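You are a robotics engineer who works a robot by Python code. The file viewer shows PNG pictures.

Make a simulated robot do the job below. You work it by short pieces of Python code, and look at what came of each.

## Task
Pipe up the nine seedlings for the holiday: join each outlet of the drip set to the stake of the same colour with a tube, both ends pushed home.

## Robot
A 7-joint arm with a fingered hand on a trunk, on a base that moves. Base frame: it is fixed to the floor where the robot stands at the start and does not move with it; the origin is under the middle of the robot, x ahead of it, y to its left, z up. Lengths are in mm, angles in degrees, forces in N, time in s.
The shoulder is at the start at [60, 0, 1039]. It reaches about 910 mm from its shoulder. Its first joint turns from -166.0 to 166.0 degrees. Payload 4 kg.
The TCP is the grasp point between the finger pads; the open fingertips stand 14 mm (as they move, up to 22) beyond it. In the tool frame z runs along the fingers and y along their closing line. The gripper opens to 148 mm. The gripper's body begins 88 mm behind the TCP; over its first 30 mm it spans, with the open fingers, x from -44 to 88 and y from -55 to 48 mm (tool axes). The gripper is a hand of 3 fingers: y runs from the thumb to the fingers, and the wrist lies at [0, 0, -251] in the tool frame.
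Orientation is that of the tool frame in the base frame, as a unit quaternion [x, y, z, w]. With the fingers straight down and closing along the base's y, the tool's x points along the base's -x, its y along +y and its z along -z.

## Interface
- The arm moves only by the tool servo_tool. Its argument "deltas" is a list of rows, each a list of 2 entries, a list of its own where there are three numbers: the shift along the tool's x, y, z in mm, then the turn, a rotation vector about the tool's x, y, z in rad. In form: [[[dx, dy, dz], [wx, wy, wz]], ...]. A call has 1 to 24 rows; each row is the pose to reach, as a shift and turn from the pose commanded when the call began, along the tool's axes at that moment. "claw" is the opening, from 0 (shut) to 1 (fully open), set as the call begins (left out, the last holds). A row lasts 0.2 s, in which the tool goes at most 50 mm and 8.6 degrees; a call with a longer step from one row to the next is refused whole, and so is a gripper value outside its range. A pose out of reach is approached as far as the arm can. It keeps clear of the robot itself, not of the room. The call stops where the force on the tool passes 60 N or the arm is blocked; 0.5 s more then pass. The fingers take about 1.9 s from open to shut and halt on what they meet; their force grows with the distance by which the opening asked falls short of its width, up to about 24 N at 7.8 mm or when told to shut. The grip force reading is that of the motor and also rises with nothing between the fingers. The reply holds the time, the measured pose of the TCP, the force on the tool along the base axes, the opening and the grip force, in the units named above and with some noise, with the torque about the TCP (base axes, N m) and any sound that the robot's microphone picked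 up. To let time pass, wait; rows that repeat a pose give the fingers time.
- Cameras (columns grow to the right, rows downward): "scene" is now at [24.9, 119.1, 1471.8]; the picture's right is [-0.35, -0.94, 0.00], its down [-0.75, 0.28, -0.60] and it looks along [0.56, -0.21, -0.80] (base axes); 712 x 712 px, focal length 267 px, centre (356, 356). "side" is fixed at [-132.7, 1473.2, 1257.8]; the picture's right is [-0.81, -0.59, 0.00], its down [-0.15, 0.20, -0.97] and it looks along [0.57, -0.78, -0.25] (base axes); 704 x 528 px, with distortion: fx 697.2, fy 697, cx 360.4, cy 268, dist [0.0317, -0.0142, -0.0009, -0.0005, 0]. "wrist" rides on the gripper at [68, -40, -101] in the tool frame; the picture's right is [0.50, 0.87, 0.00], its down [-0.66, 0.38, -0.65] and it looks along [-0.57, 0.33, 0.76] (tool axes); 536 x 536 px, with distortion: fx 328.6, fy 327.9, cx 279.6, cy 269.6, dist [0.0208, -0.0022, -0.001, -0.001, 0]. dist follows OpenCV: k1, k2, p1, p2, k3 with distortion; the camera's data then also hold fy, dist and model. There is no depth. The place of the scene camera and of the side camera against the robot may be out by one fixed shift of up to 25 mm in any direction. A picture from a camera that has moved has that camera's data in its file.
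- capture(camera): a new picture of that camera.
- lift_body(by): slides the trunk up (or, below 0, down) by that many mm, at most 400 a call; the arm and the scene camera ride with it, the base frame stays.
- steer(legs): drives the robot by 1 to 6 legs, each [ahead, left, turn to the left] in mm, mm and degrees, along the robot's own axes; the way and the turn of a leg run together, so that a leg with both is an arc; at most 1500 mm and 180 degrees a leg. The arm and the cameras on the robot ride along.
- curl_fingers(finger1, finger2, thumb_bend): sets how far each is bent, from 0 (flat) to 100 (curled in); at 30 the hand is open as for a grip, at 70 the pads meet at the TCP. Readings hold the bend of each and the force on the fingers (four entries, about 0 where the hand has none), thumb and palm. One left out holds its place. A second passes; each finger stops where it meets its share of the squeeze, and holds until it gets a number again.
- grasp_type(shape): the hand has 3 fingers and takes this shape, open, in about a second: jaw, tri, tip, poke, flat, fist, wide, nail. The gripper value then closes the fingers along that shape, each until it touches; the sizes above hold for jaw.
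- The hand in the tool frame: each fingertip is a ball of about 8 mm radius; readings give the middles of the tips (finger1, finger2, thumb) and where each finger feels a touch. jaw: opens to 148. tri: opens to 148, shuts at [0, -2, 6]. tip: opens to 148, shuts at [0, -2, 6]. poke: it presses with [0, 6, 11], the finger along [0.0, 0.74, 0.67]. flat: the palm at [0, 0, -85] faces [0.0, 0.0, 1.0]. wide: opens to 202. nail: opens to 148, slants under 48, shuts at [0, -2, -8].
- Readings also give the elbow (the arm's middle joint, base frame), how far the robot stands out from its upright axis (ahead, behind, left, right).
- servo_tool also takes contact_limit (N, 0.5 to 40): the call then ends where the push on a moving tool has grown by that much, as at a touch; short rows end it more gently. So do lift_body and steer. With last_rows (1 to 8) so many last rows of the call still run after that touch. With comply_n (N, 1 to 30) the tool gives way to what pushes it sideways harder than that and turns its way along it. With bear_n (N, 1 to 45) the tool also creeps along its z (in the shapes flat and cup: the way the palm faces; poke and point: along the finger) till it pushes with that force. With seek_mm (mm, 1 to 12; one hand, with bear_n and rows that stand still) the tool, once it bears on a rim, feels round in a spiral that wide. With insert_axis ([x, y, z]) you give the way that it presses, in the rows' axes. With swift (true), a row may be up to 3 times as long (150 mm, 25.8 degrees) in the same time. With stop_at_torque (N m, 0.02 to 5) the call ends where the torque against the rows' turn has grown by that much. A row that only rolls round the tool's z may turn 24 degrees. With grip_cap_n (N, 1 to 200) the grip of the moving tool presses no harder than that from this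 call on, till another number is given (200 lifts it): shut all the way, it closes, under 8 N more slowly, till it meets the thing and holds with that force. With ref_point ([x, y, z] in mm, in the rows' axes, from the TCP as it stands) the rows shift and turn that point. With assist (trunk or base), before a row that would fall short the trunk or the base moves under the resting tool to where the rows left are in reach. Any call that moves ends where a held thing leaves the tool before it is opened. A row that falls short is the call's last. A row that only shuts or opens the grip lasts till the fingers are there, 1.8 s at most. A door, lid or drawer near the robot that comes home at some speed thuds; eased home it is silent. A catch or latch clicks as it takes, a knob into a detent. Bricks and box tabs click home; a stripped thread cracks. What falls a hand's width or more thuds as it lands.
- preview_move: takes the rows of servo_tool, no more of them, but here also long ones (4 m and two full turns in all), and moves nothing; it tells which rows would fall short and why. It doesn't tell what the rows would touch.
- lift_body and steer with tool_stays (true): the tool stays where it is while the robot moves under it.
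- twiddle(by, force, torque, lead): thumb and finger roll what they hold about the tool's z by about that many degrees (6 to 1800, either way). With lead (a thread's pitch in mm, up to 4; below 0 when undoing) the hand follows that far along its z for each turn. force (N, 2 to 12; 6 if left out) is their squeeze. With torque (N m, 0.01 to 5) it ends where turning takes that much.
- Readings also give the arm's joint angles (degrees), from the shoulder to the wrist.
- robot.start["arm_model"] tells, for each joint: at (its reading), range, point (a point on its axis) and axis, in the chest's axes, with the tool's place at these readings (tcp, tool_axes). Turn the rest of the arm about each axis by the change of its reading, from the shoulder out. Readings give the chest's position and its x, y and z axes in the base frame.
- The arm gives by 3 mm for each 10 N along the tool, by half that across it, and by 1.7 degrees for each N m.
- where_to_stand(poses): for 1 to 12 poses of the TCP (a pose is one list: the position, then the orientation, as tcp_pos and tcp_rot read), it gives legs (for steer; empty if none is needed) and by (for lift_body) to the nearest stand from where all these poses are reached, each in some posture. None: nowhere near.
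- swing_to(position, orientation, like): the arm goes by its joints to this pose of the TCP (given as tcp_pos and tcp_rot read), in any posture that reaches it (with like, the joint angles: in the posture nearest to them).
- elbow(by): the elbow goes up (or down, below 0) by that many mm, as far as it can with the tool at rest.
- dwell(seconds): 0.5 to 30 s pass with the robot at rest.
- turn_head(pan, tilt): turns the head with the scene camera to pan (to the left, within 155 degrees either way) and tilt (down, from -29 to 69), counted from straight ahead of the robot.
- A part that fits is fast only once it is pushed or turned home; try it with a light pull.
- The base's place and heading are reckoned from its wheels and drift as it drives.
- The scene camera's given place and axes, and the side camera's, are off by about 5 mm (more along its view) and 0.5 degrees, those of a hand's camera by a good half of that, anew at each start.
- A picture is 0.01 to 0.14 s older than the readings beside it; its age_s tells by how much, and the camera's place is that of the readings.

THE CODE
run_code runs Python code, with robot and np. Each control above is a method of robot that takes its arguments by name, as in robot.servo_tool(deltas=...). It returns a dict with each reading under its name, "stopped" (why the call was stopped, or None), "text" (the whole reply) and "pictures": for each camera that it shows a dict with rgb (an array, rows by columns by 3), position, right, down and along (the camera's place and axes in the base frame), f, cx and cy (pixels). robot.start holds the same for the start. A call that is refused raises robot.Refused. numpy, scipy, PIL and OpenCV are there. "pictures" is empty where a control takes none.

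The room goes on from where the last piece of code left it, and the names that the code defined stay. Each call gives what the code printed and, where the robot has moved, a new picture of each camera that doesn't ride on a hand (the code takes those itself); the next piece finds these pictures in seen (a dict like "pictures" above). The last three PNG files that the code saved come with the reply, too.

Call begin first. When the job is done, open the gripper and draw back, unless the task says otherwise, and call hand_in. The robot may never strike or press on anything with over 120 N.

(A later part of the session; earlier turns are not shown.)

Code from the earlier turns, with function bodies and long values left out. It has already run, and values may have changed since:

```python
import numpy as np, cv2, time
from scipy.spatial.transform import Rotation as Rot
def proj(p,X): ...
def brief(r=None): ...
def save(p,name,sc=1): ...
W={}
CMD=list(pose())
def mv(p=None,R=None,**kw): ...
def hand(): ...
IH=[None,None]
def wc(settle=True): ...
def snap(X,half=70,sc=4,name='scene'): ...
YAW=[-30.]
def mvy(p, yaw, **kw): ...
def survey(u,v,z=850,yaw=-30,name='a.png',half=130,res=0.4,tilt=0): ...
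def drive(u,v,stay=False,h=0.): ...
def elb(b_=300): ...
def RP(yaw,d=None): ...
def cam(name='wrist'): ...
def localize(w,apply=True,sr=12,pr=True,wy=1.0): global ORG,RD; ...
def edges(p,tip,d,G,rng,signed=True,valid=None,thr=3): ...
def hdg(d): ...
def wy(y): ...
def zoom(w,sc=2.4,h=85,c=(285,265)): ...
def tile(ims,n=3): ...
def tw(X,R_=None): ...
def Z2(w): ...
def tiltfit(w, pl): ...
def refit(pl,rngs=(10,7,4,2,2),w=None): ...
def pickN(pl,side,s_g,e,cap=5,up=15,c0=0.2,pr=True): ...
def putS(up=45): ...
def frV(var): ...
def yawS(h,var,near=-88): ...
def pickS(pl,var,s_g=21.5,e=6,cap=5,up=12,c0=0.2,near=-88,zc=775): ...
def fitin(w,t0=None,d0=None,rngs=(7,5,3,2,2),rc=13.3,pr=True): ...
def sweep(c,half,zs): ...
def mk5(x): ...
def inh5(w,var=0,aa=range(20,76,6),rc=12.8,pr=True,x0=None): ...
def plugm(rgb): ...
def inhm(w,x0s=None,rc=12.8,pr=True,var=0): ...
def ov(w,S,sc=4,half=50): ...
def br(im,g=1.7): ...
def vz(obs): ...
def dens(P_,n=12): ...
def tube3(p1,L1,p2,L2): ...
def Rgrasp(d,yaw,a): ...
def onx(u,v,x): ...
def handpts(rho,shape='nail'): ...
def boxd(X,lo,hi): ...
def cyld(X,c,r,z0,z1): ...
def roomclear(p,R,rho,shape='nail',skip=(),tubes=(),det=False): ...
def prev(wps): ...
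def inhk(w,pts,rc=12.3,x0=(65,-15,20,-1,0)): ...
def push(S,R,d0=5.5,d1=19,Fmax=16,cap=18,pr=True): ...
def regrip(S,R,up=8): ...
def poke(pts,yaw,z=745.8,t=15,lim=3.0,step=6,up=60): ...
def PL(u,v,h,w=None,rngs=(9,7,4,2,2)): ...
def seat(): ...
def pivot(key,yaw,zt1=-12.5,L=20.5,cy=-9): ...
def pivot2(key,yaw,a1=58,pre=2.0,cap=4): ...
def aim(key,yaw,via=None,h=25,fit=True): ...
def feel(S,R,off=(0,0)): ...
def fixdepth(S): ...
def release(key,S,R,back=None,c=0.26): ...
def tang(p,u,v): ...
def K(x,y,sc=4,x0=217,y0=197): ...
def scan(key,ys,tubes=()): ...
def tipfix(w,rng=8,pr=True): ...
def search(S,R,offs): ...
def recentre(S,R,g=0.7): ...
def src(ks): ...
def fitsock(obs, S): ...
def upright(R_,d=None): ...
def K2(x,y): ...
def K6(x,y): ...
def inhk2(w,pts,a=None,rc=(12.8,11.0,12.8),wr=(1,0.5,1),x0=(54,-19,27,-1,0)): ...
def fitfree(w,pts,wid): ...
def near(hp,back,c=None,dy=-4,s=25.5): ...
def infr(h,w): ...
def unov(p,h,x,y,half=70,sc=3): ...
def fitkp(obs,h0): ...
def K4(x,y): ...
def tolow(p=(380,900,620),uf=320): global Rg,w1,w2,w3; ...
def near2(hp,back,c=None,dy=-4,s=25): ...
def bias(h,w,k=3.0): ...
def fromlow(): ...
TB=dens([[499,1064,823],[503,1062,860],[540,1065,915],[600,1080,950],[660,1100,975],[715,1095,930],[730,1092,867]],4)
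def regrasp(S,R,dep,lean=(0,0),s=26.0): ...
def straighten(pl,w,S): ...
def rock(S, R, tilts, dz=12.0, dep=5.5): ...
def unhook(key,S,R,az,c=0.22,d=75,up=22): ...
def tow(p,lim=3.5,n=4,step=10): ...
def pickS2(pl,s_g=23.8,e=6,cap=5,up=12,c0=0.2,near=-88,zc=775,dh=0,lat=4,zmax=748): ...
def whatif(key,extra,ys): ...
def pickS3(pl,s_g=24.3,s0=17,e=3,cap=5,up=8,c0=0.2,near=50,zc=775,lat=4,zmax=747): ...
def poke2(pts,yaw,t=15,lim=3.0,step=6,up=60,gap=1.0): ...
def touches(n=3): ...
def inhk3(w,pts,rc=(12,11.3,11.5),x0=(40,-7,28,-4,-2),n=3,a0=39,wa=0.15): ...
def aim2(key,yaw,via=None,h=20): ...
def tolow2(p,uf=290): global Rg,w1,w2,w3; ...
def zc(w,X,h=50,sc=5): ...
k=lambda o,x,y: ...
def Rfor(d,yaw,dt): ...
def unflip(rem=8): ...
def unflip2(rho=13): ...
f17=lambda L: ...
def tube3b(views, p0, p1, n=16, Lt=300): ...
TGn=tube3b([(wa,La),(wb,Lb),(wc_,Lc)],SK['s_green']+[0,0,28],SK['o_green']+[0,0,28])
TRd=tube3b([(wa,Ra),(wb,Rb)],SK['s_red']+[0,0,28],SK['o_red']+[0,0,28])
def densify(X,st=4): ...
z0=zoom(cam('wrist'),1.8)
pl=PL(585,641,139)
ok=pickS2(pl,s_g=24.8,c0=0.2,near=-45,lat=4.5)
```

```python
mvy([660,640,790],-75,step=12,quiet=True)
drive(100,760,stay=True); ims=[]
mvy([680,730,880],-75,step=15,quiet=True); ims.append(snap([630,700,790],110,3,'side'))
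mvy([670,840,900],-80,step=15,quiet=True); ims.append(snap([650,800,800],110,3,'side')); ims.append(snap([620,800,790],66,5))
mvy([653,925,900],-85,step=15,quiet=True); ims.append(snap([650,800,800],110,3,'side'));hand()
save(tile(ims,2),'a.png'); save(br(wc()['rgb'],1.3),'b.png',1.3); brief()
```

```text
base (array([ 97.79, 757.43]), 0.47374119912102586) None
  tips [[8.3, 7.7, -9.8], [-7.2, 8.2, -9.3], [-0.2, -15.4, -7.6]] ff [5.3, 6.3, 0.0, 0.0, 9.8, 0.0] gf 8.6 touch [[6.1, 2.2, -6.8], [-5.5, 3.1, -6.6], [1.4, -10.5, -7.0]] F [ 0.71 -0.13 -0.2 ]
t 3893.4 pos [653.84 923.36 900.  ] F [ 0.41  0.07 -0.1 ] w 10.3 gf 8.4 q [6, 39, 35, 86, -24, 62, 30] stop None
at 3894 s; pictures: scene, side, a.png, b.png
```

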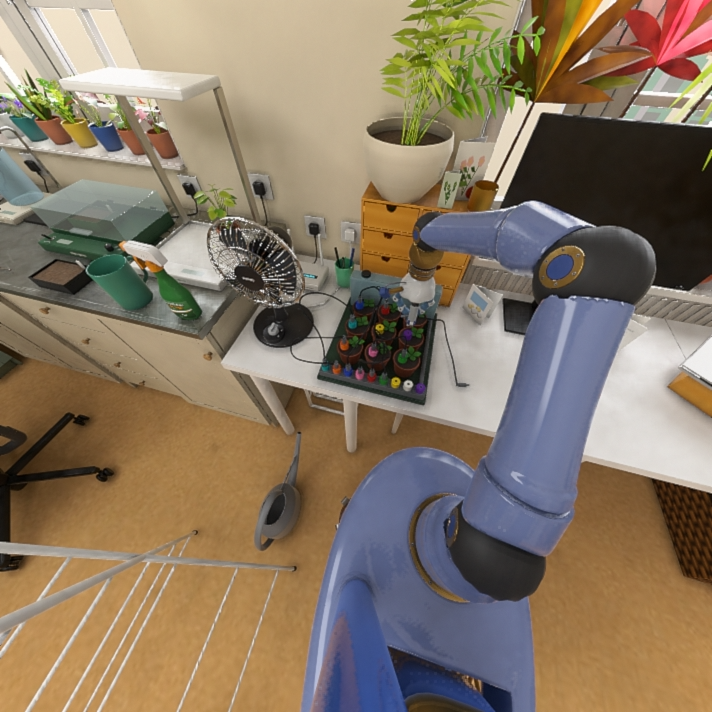

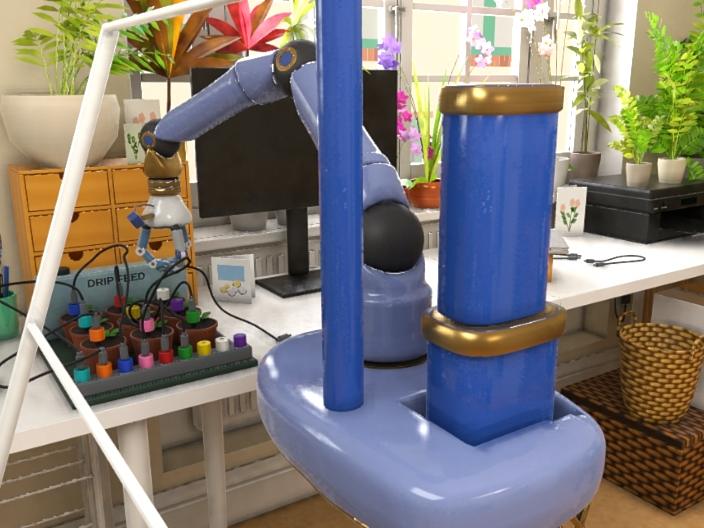

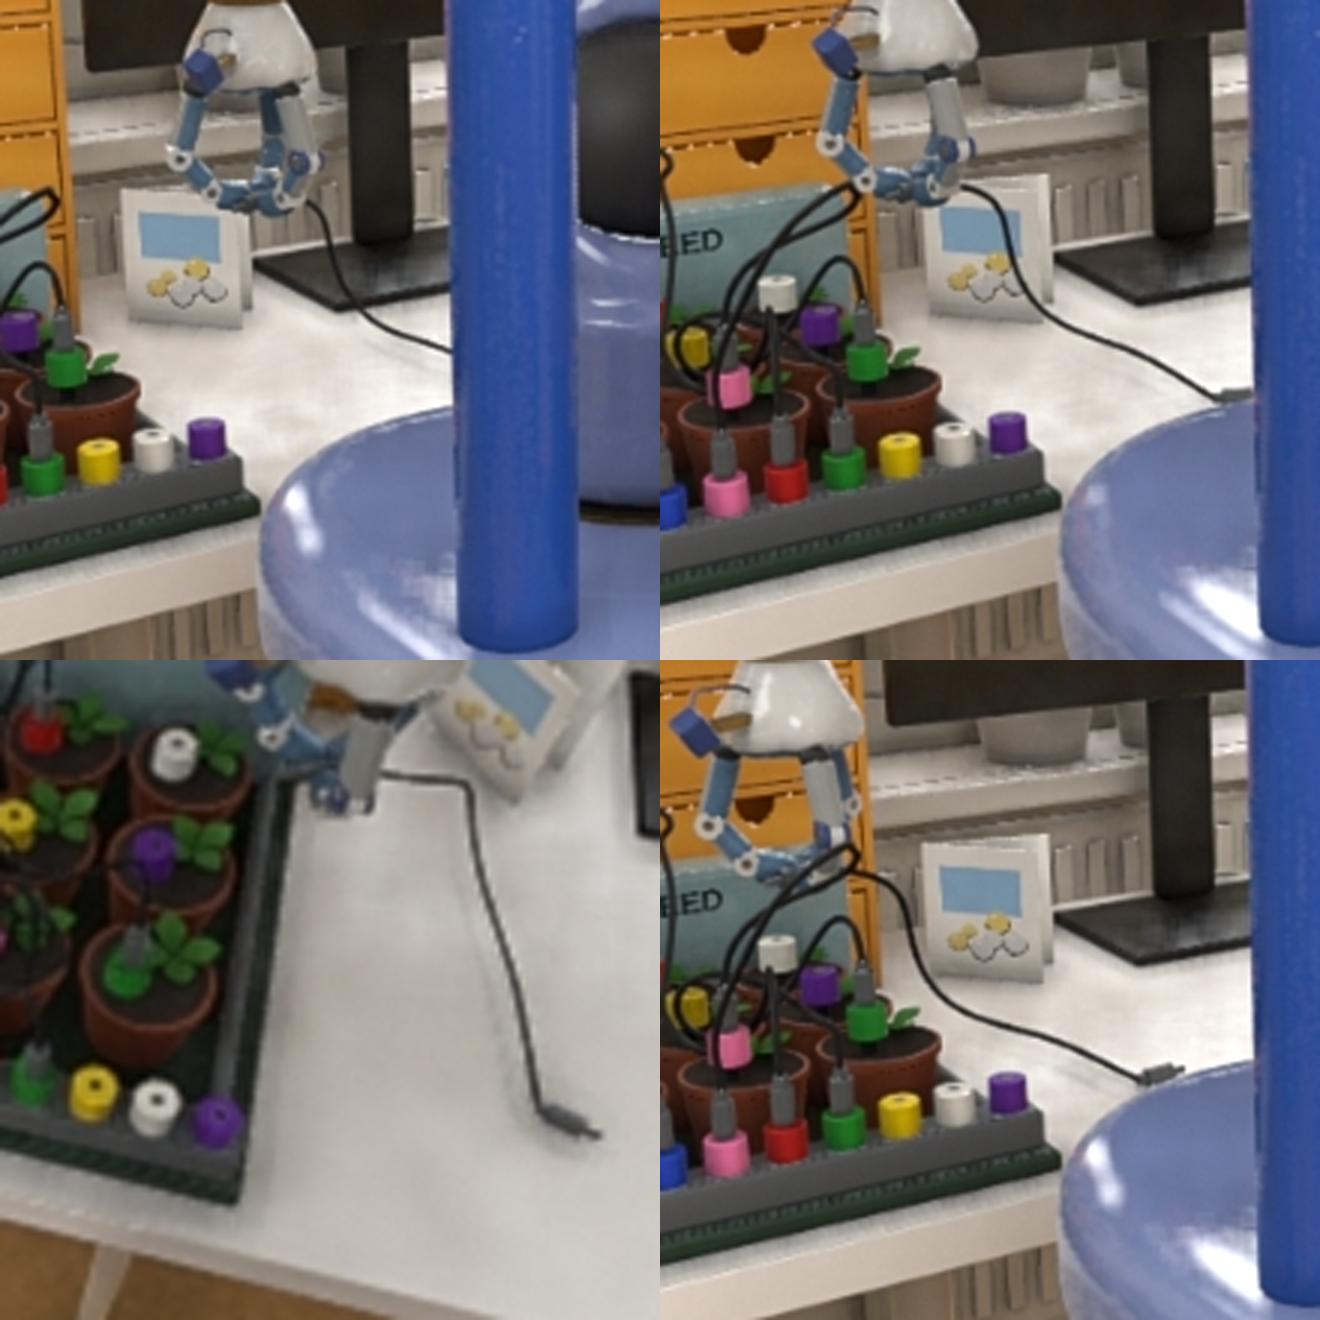

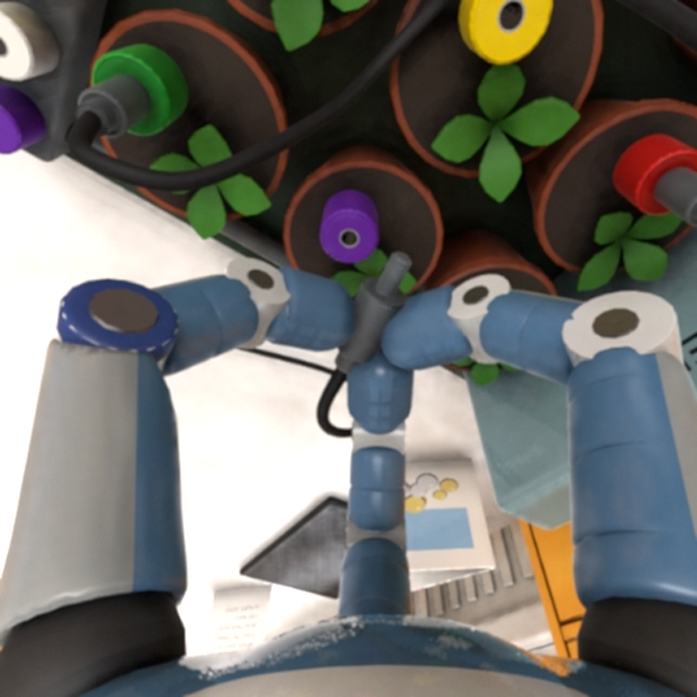

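```python
localize(wc())
ok=pivot('s_purple',-85,zt1=-14.5); print(ok)
w=wc(); save(br(zoom(w,4,75,(285,245)),1.8),'b.png')
```

```text
loc n 1 shift [ 2.64 -2.46  0.    0.  ] res 0.0
loc n 2 shift [-0.06  1.03  0.04 -0.12] res 0.03
loc n 2 shift [-0.24 -1.21  0.08 -0.06] res 0.01
pivot F [2.6, 4.7, 5.2, 6.6, 5.8, 5.5, 5.4]
  tips [[9.1, 8.1, -7.6], [-5.6, 9.4, -11.2], [-0.2, -15.4, -7.6]] ff [3.7, 6.7, 0.0, 0.0, 6.9, 0.1] gf 3.4 touch [[5.9, 1.5, -5.5], [-6.2, 3.8, -10.0], [1.4, -9.1, -7.2]] F [2.47 2.07 5.4 ]
  tips [[7.7, 7.1, -9.6], [-5.6, 8.0, -10.3], [-0.2, -15.4, -7.6]] ff [7.2, 9.4, 0.0, 0.0, 12.0, 0.0] gf 8.5 touch [[4.7, 2.3, -6.3], [-2.2, 3.3, -8.5], [1.1, -10.2, -6.4]] F [ 0.04 -0.09  0.  ]
inhand tip [23.7  -6.94  8.13] d [ 0.85 -0.13  0.51] x [30.77 -8.87 29.55 -3.2   1.76] err 41.9 r [12.9 10.2 12.2] s [24.5 36.3 27.2] []
True
at 3914 s; pictures: scene, side, p.png, b.png
```

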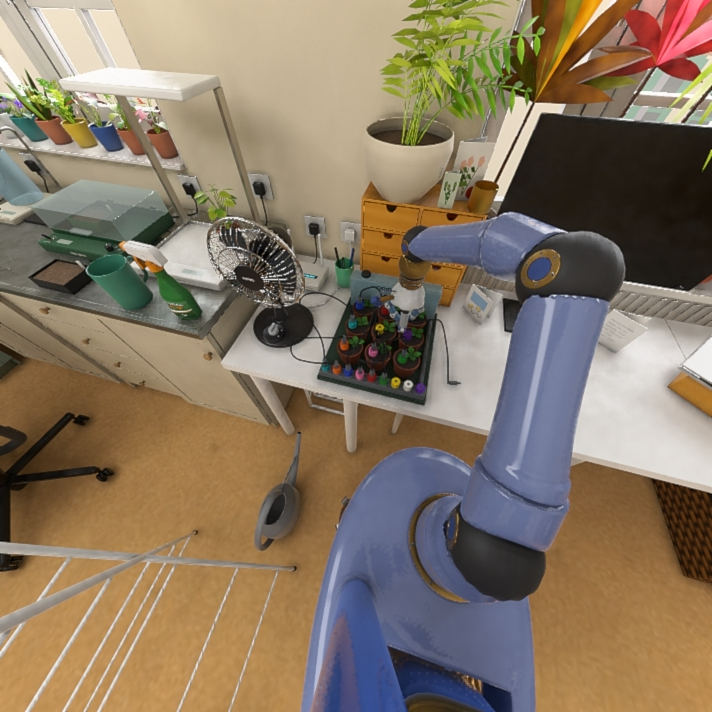

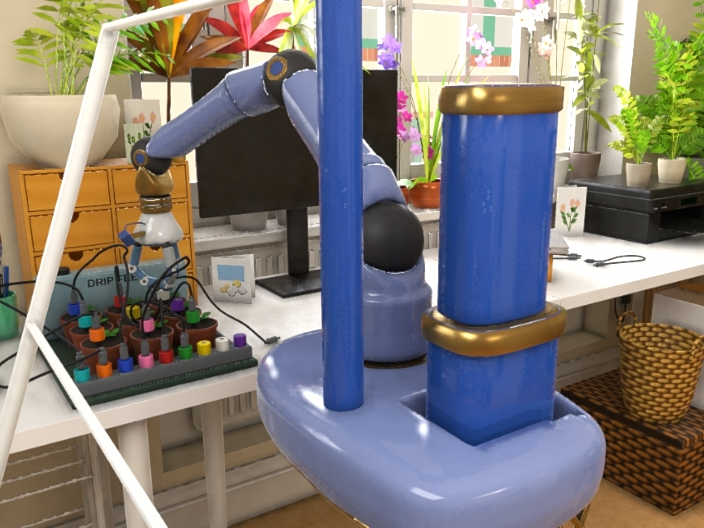

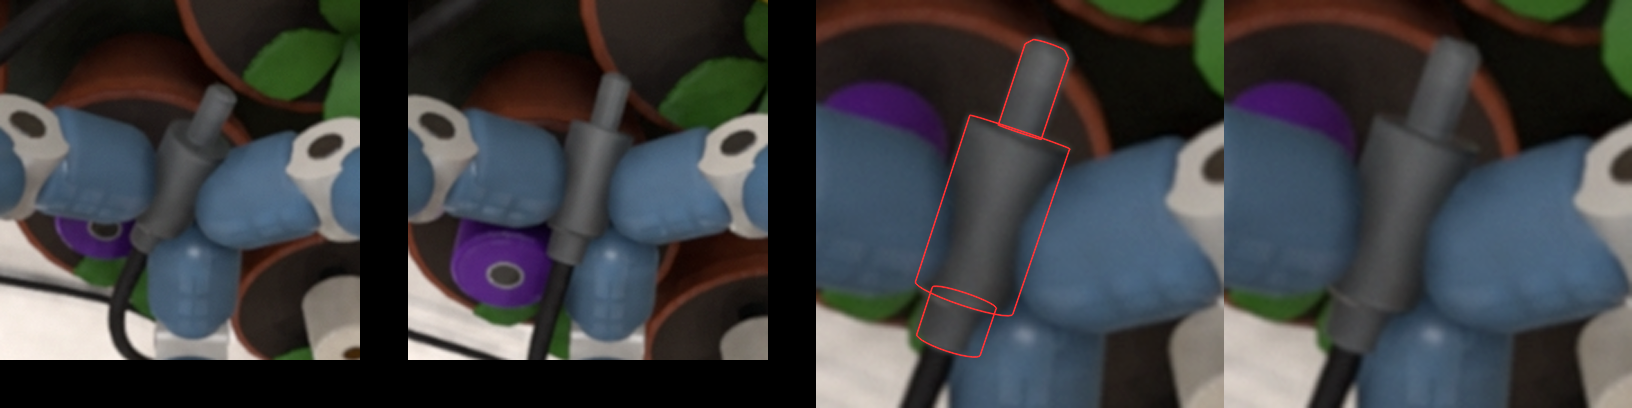

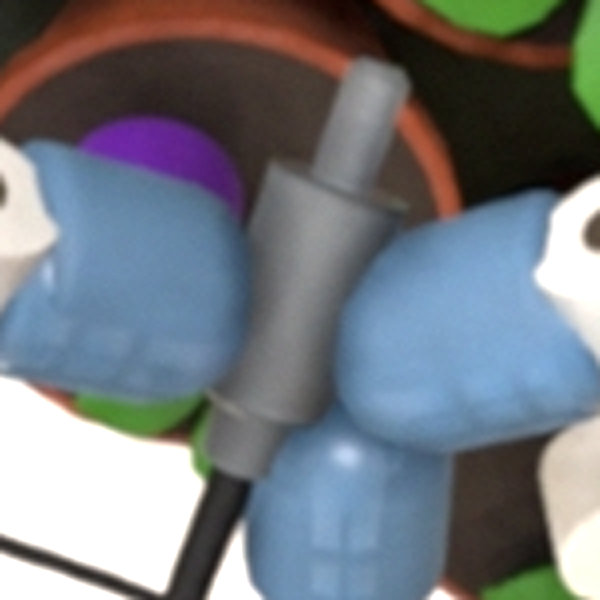

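```python
ok=pivot('s_purple',-85,zt1=-19.0,L=20.5,cy=-9); print(ok)
w=wc(); save(br(zoom(w,4,75,(285,245)),1.8),'b.png')
```

```text
loc n 2 shift [ 0.12  0.03 -0.14  0.12] res 0.03
loc n 2 shift [ 0.15  0.63 -0.5  -0.05] res 0.06
pivot F [0.0, 2.0, 4.8, 4.3, 4.2, 2.3, 1.4, 2.6, 3.1]
  tips [[9.2, 8.0, -7.9], [-5.8, 8.6, -10.4], [0.2, -15.3, -6.8]] ff [4.0, 4.7, 0.0, 0.0, 7.1, 0.1] gf 3.4 touch [[6.6, 1.8, -5.2], [-4.7, 3.0, -9.5], [0.4, -9.4, -6.5]] F [0.47 2.17 3.1 ]
  tips [[8.2, 6.9, -9.2], [-5.8, 8.6, -10.4], [0.2, -15.3, -6.8]] ff [9.5, 10.9, 0.1, 0.0, 14.3, 0.0] gf 11.8 touch [[4.8, 3.3, -5.8], [-2.7, 3.0, -8.1], [1.3, -10.3, -7.1]] F [ 0.12 -0.27 -0.2 ]
inhand tip [23.73 -7.05  9.04] d [ 0.82 -0.13  0.56] x [34.13 -9.06 30.15 -3.22  0.75] err 34.0 r [12.5 10.9 11.9] s [24.7 37.1 27. ] []
True
at 3936 s; pictures: scene, side, p.png, b.png
```

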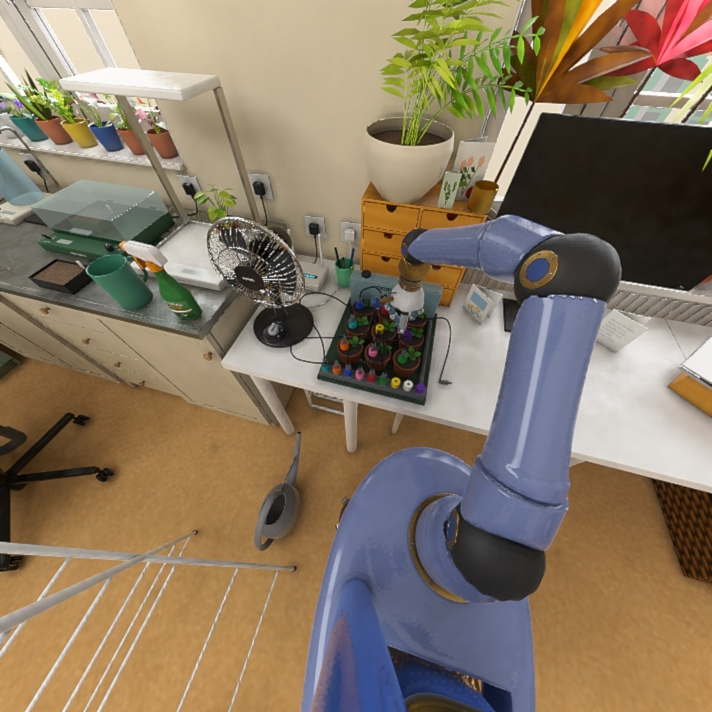

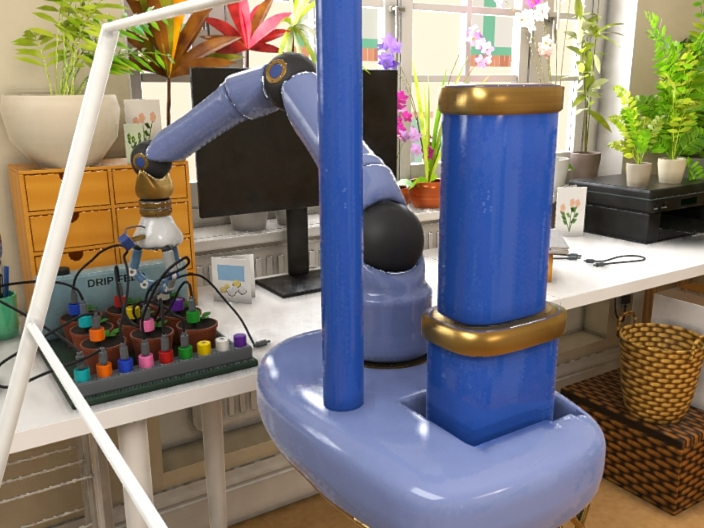

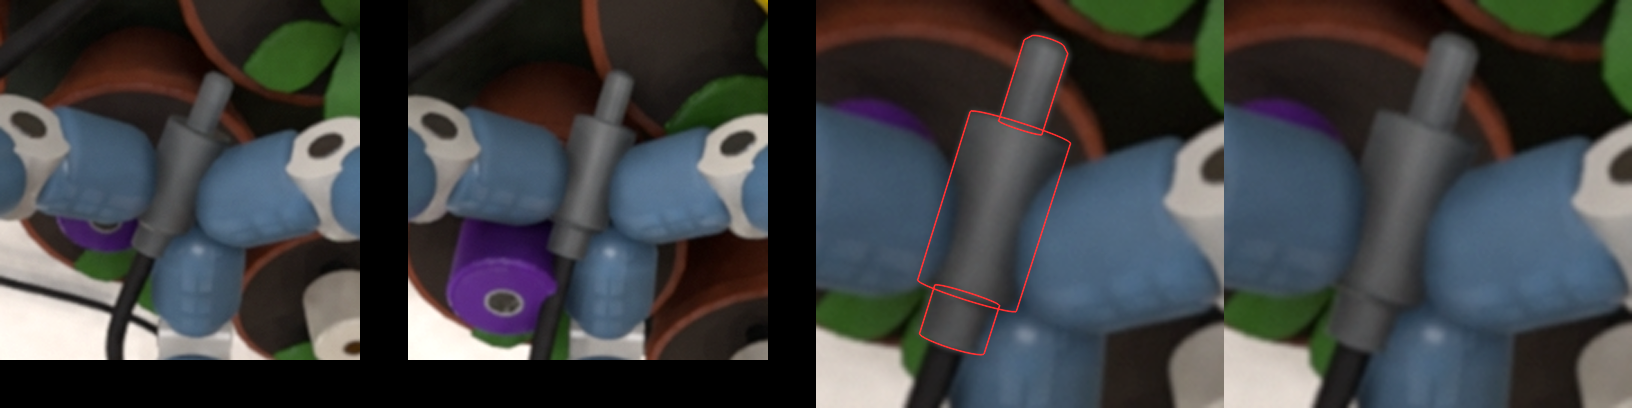

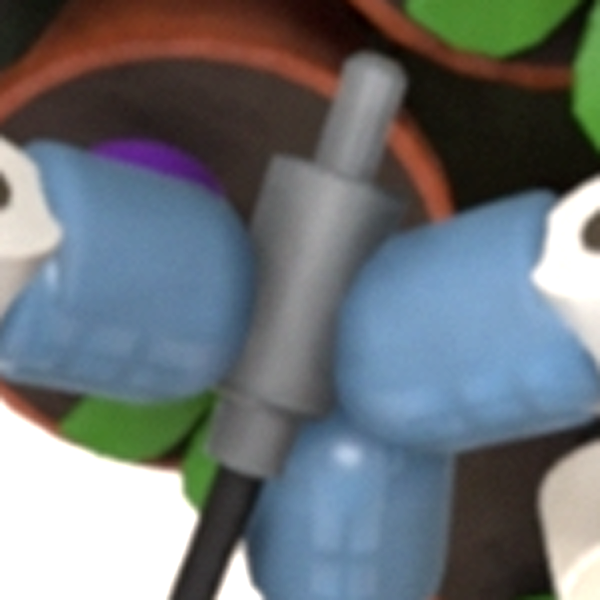

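```python
ims=[]
mvy([650,915,905],-85,step=10,quiet=True); mvy([660,810,910],-70,step=15,quiet=True); ims.append(snap([600,760,800],66,5))
mvy([620,740,900],-30,step=15,quiet=True); ims.append(snap([600,700,800],66,5))
drive(-70,780,stay=True)
mvy([560,760,890],5,step=15,quiet=True); ims.append(snap([560,700,800],110,3,'side')); ims.append(snap([560,720,780],66,5))
hand(); brief(); save(tile(ims,2),'a.png')
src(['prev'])
```

```text
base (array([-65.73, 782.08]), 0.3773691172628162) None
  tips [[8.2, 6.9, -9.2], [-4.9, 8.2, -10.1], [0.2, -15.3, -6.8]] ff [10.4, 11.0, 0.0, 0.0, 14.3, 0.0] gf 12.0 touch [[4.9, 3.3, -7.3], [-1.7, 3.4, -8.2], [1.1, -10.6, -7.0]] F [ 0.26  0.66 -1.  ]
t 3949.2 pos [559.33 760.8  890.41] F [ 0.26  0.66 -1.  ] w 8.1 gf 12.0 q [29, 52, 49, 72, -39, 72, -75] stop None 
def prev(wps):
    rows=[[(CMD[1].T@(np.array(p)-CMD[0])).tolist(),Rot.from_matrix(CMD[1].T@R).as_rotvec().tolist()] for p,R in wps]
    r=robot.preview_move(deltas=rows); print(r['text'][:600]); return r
at 3951 s; pictures: scene, side, a.png
```

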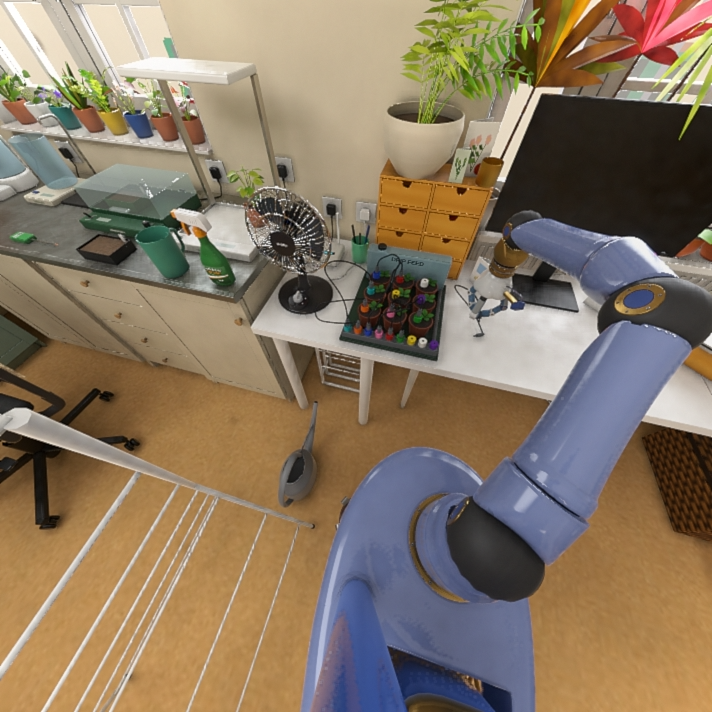

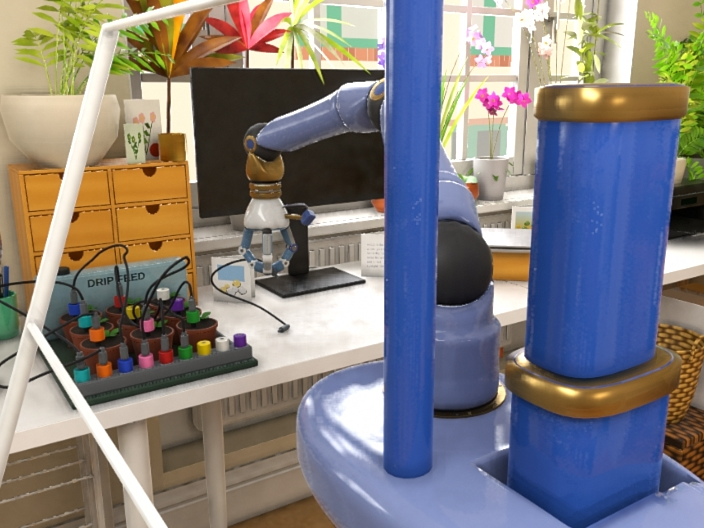

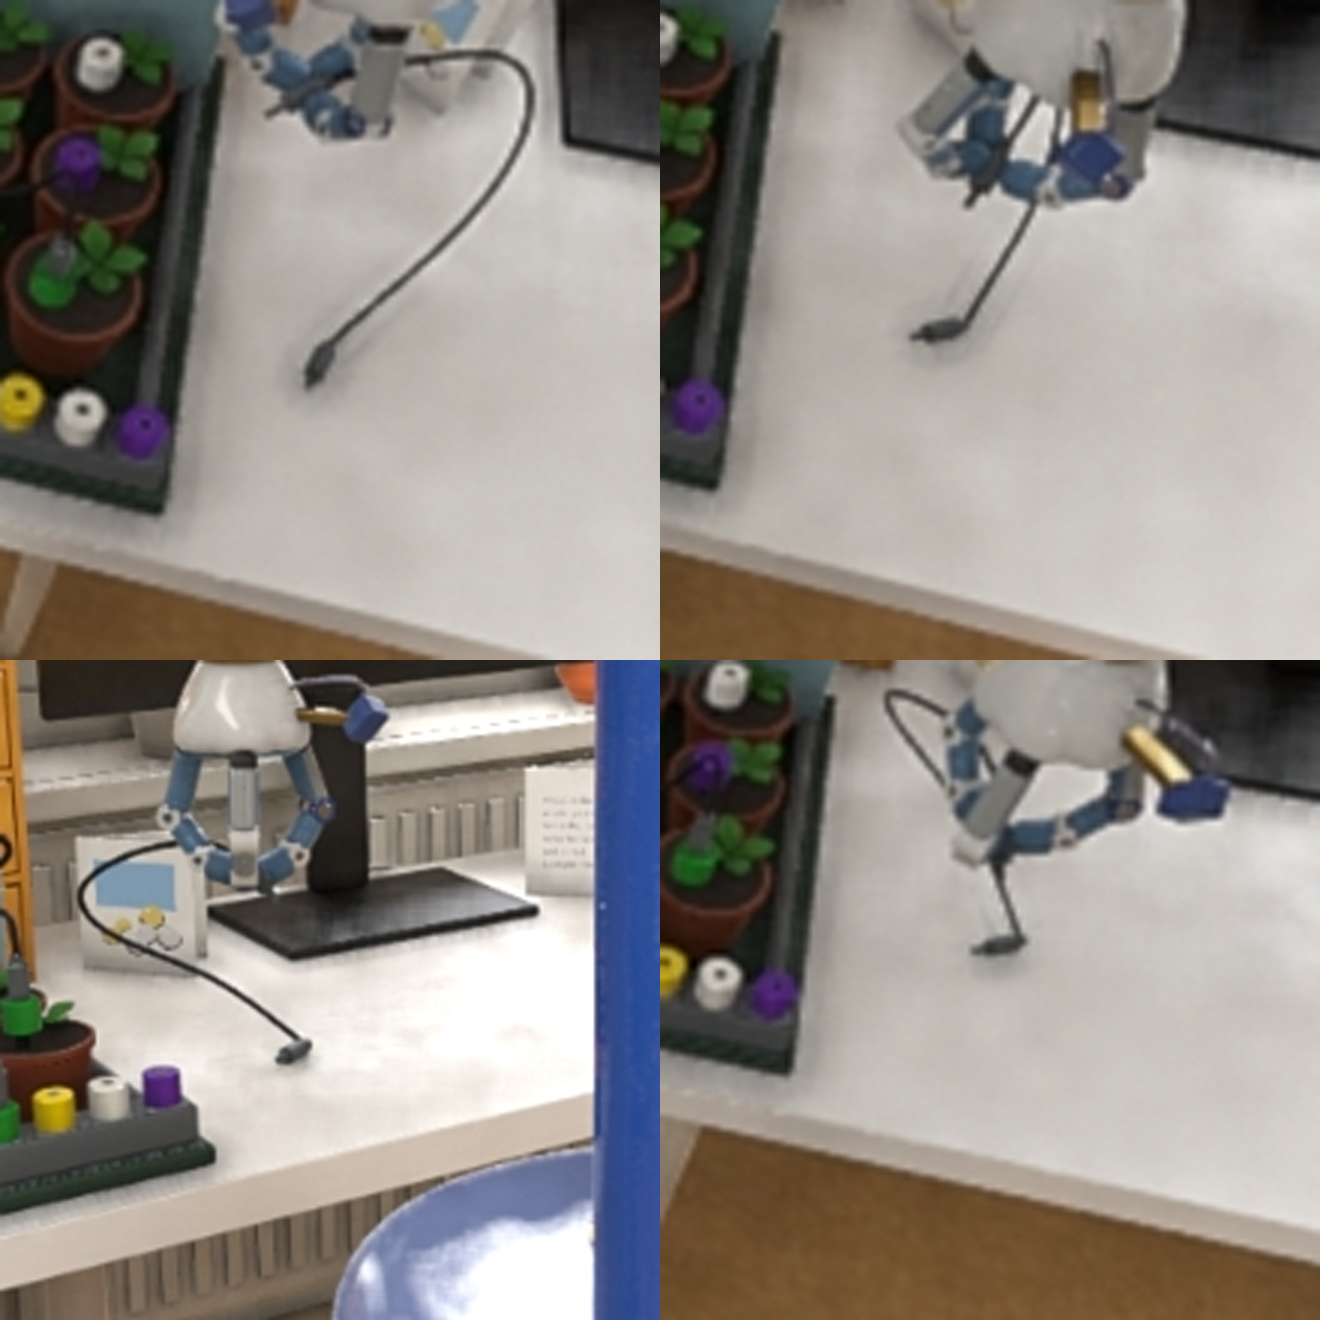

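```python
elb(200)
R=RP(5); YAW[0]=5
def Rint(Ra,Rb,t): return Ra@Rot.from_rotvec(Rot.from_matrix(Ra.T@Rb).as_rotvec()*t).as_matrix()
R0=CMD[1].copy()
r=mv([520,790,870],Rint(R0,R,0.5),ref=IH[0],step=12,astep=3); elb(200)
r=mv([490,820,850],R,ref=IH[0],step=12,astep=3); elb(200)
hand()
save(tile([snap([520,760,800],110,3,'side'),snap([540,760,780],66,5)],2),'a.png')
w=wc(); save(br(zoom(w,4,75,(285,245)),1.8),'b.png'); save(br(w['rgb'],1.3),'c.png',1.3)
```

```text
t 3952.1 pos [560.25 760.44 891.51] F [ 0.22 -0.01  0.3 ] w 8.1 gf 12.1 q [5, 43, 3, 72, -3, 65, -96] stop None 
t 3954.5 pos [536.59 796.48 889.31] F [-0.47 -0.42 -0.5 ] w 8.1 gf 12.5 q [13, 26, 13, 110, 7, 18, -104] stop None 
t 3955.3 pos [536.46 796.53 889.31] F [ 0.17 -0.14  0.1 ] w 8.1 gf 12.2 q [13, 26, 13, 110, 7, 18, -104] stop None 
t 3958.2 pos [493.58 823.59 876.31] F [-0.12  0.27 -1.  ] w 8.0 gf 12.3 q [45, 34, 47, 139, 2, -36, -112] stop None 
t 3959.7 pos [495.08 824.9  876.61] F [-0.64  0.7  -1.1 ] w 8.0 gf 12.2 q [16, 26, 15, 139, -16, -39, -83] stop None 
  tips [[7.4, 7.1, -9.0], [-4.9, 8.2, -10.1], [0.2, -15.3, -6.8]] ff [12.0, 10.9, 0.0, 0.0, 14.1, 0.0] gf 12.2 touch [[3.4, 4.4, -7.0], [-2.0, 4.9, -7.3], [0.3, -10.0, -7.0]] F [-0.64  0.7  -1.1 ]
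at 3963 s; pictures: scene, side, a.png, b.png, c.png
```

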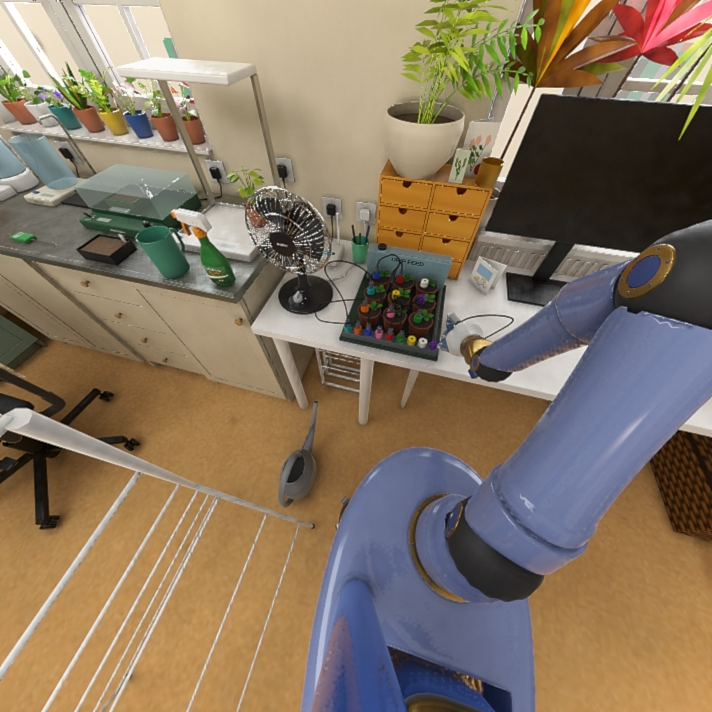

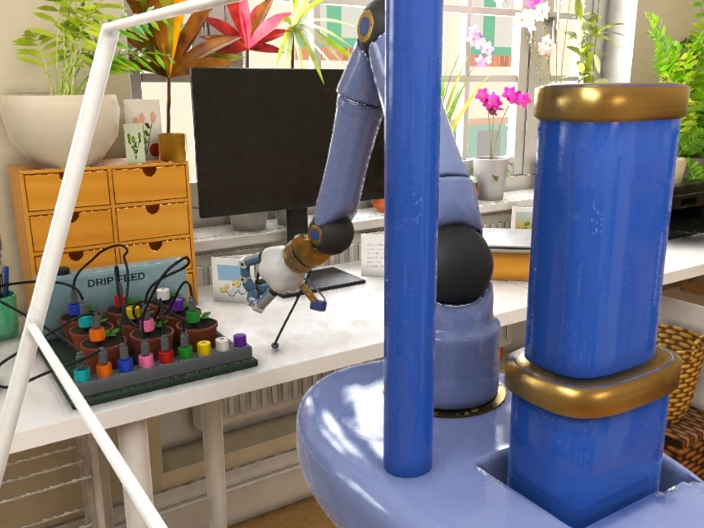

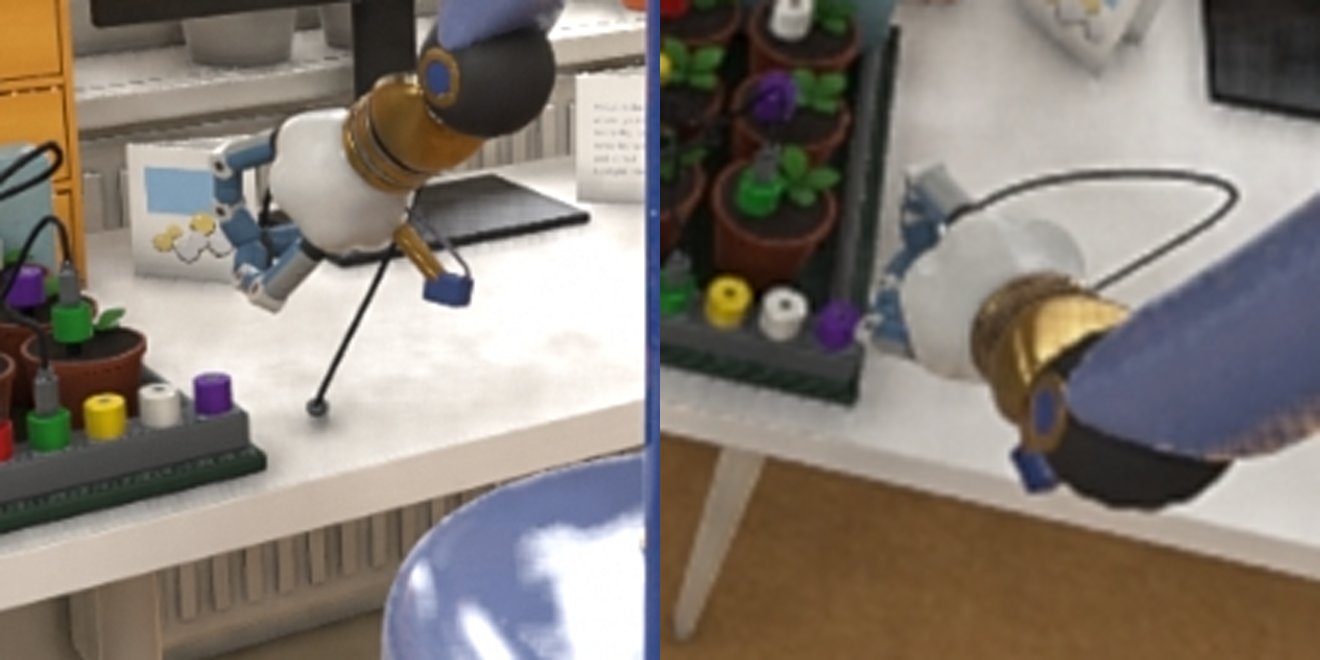

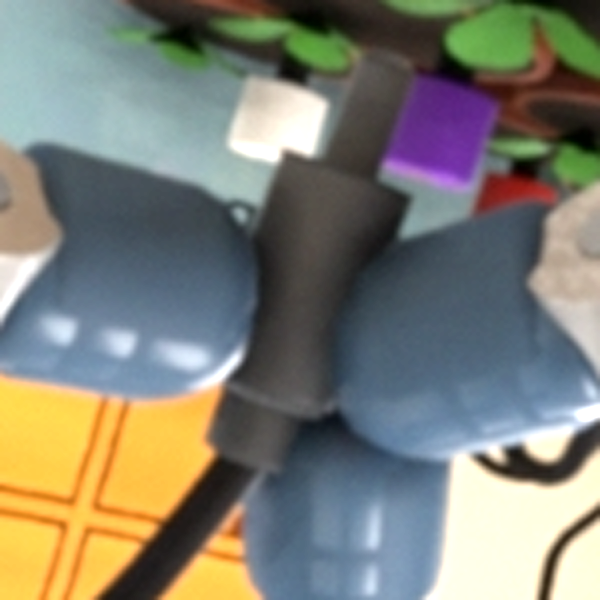

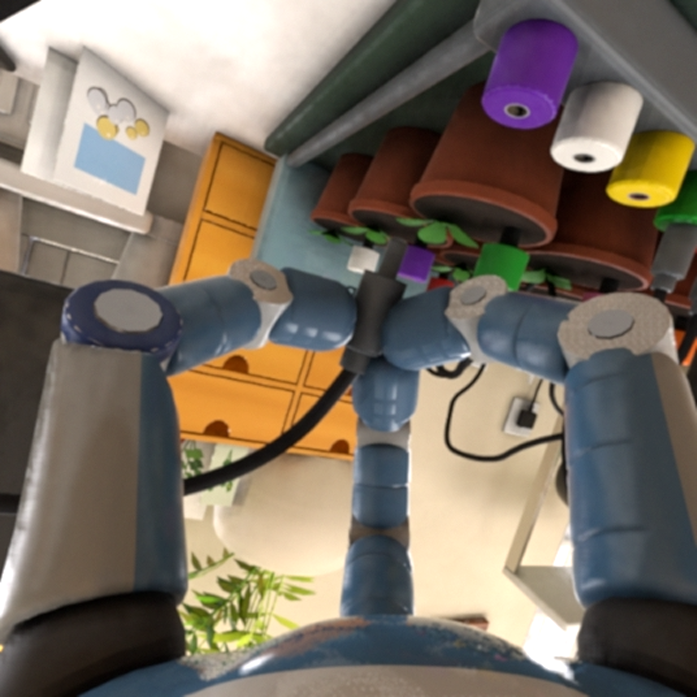

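```python
im=inhk3(w,[(0.5,K4(384,60)),(10.8,K4(346,172)),(32.3,K4(278,396)),(38.6,K4(244,456))],x0=(33,-7,30,-3,1),a0=34); save(im,'b.png')
localize(w)
scan('o_yellow',[-5,0,5,10,15,20,30],tubes=[TB,TGn,TRd])
drive(-100,780,stay=True)
R=RP(8); mv([490,870,835],R,ref=IH[0],step=10,quiet=True); w=wc(); localize(w)
save(br(w['rgb'],1.3),'c.png',1.3); brief()
```

```text
inhand tip [24.8  -6.74  8.79] d [ 0.84 -0.12  0.53] x [32.29 -8.1  30.79 -3.18  0.99] res [ 0.   0.4  0.2 -0.1 -1.7 -0.6  1.4  0.2  0.1 -0.4  0.3  0.8  0.1 -0.1 -0.3] s [25.7 36.7 27.9] r [12.2 10.6 12. ] dist 122.6
loc n 3 shift [ 0.4  -0.68  1.09  0.05] res 0.21
[(-5, 3.1, 'o_green', 4, 0.1), (0, 5.5, 'o_green', 3, 2.1), (5, 5.7, 'plugo_green', 17, 4.1), (10, 4.9, 'plugo_green', 17, 4.3), (15, 4.2, 'plugo_green', 17, 3.1), (20, 3.8, 'plugo_green', 17, 2.0), (30, 3.6, 'plugo_green', 17, 0.7)]
base (array([-99.42, 783.65]), 0.03162767530367461) None
loc n 3 shift [0.55 0.42 0.25 0.01] res 0.1
t 3970.0 pos [494.59 874.   861.37] F [0.86 0.27 0.  ] w 8.0 gf 11.8 q [7, 32, 14, 132, -9, -40, -87] stop None
at 3971 s; pictures: scene, side, b.png, c.png
```

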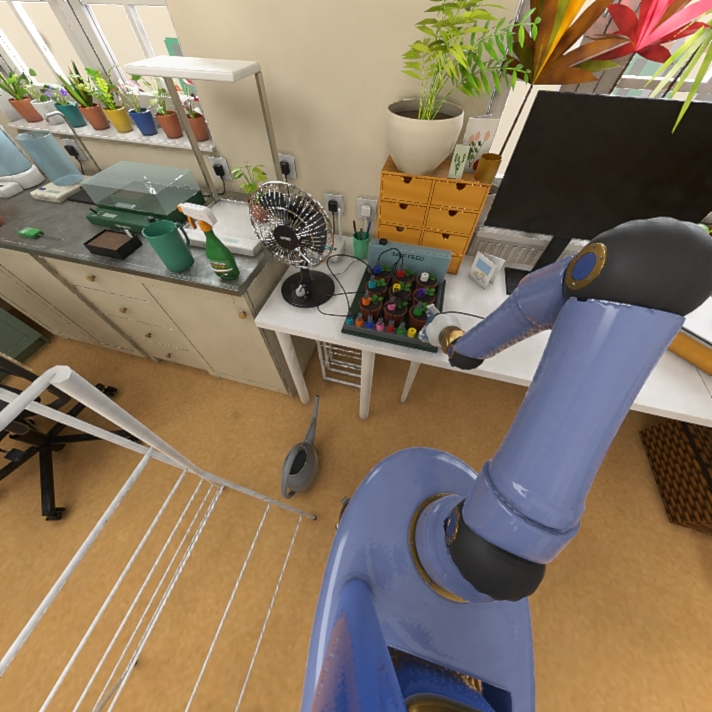

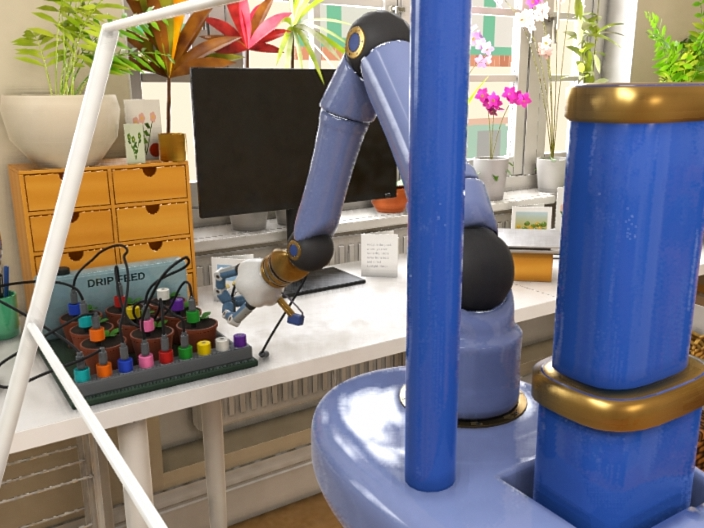

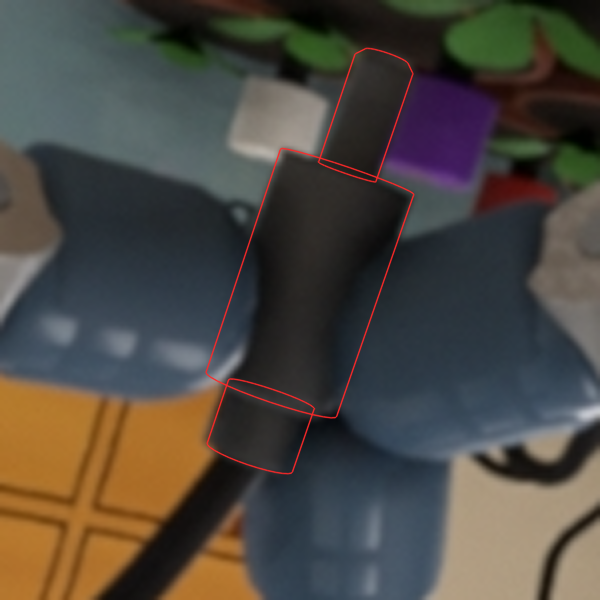

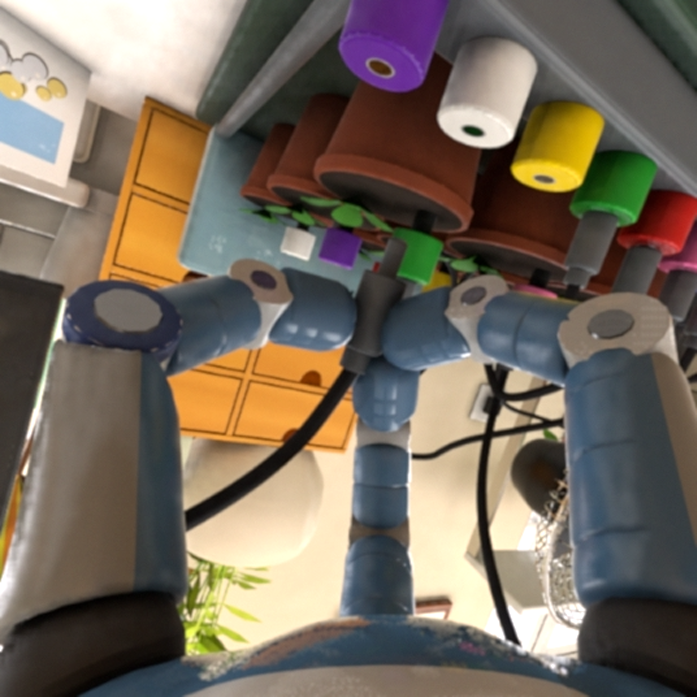

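```python
save(tile([snap([480,810,770],55,6,'side'),snap([480,810,760],33,10)],2),'a.png')
ps=cam('side')
for X in [(480,829,736),(453,829,736),(453,800,736),(500,800,736)]: print(X,proj(ps,np.array(X,float)))
```

```text
(480, 829, 736) [257.69 363.61]
(453, 829, 736) [263.93 368.21]
(453, 800, 736) [277.97 364.8 ]
(500, 800, 736) [266.96 357.08]
at 3977 s; pictures: a.png
```

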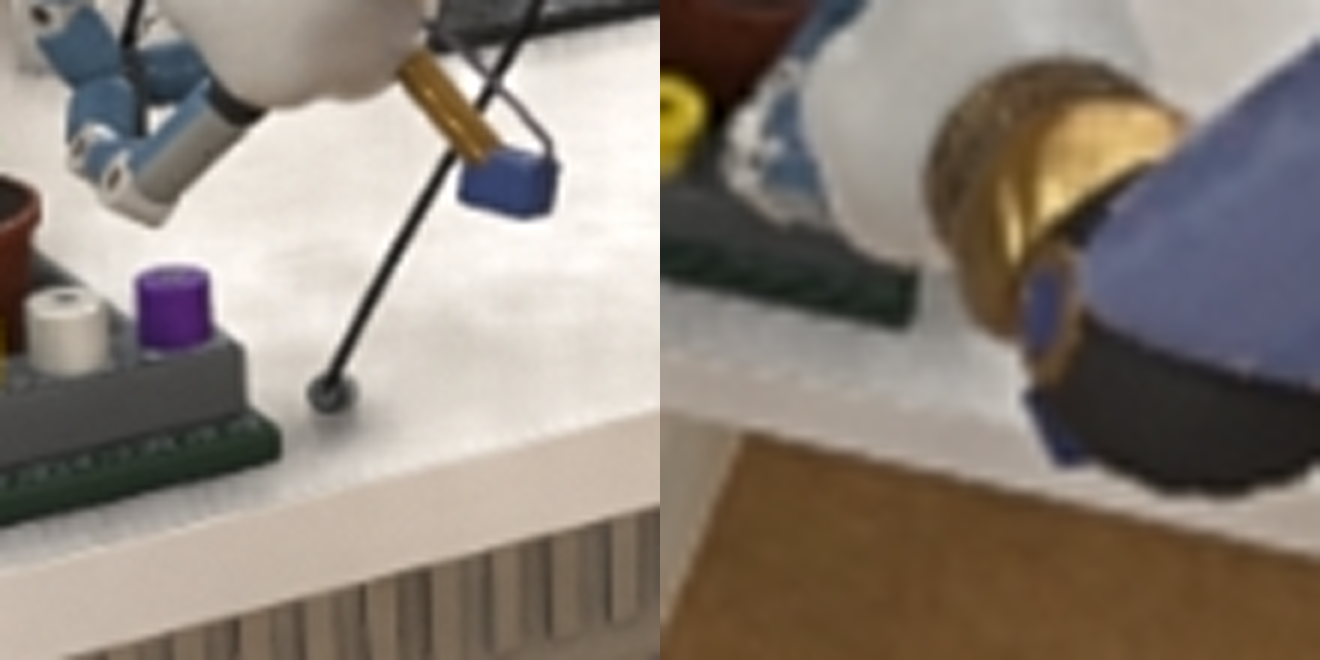

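```python
mv([500,870,835],RP(22),ref=IH[0],step=10,astep=3,quiet=True)
mv([499,905,828],RP(22),ref=IH[0],step=6,astep=3,quiet=True,contact_limit=4)
a1=snap([480,810,770],55,6,'side')
S,R,im=aim2('o_yellow',9)
save(tile([a1,snap([480,810,770],55,6,'side')],2),'a.png'); save(im,'b.png'); save(br(W['i']['rgb'],1.3),'c.png',1.3); brief()
```

```text
clear (5.1, 'plugo_green', 17)
loc n 2 shift [ 1.01  0.26  0.47 -0.09] res 0.17
loc n 2 shift [-1.68 -0.78 -0.29 -0.03] res 0.04
  tips [[7.4, 7.1, -9.0], [-4.9, 8.2, -10.1], [0.2, -15.3, -6.8]] ff [12.9, 11.3, 0.0, 0.1, 14.0, 0.0] gf 12.3 touch [[3.9, 4.0, -5.9], [-2.3, 3.7, -7.0], [0.1, -9.7, -6.7]] F [ 0.05  0.13 -0.8 ]
t 3986.8 pos [504.14 928.05 823.49] F [ 0.05  0.13 -0.8 ] w 8.0 gf 12.3 q [-2, 40, 13, 127, 1, -44, -92] stop None
at 3987 s; pictures: scene, side, a.png, b.png, c.png
```

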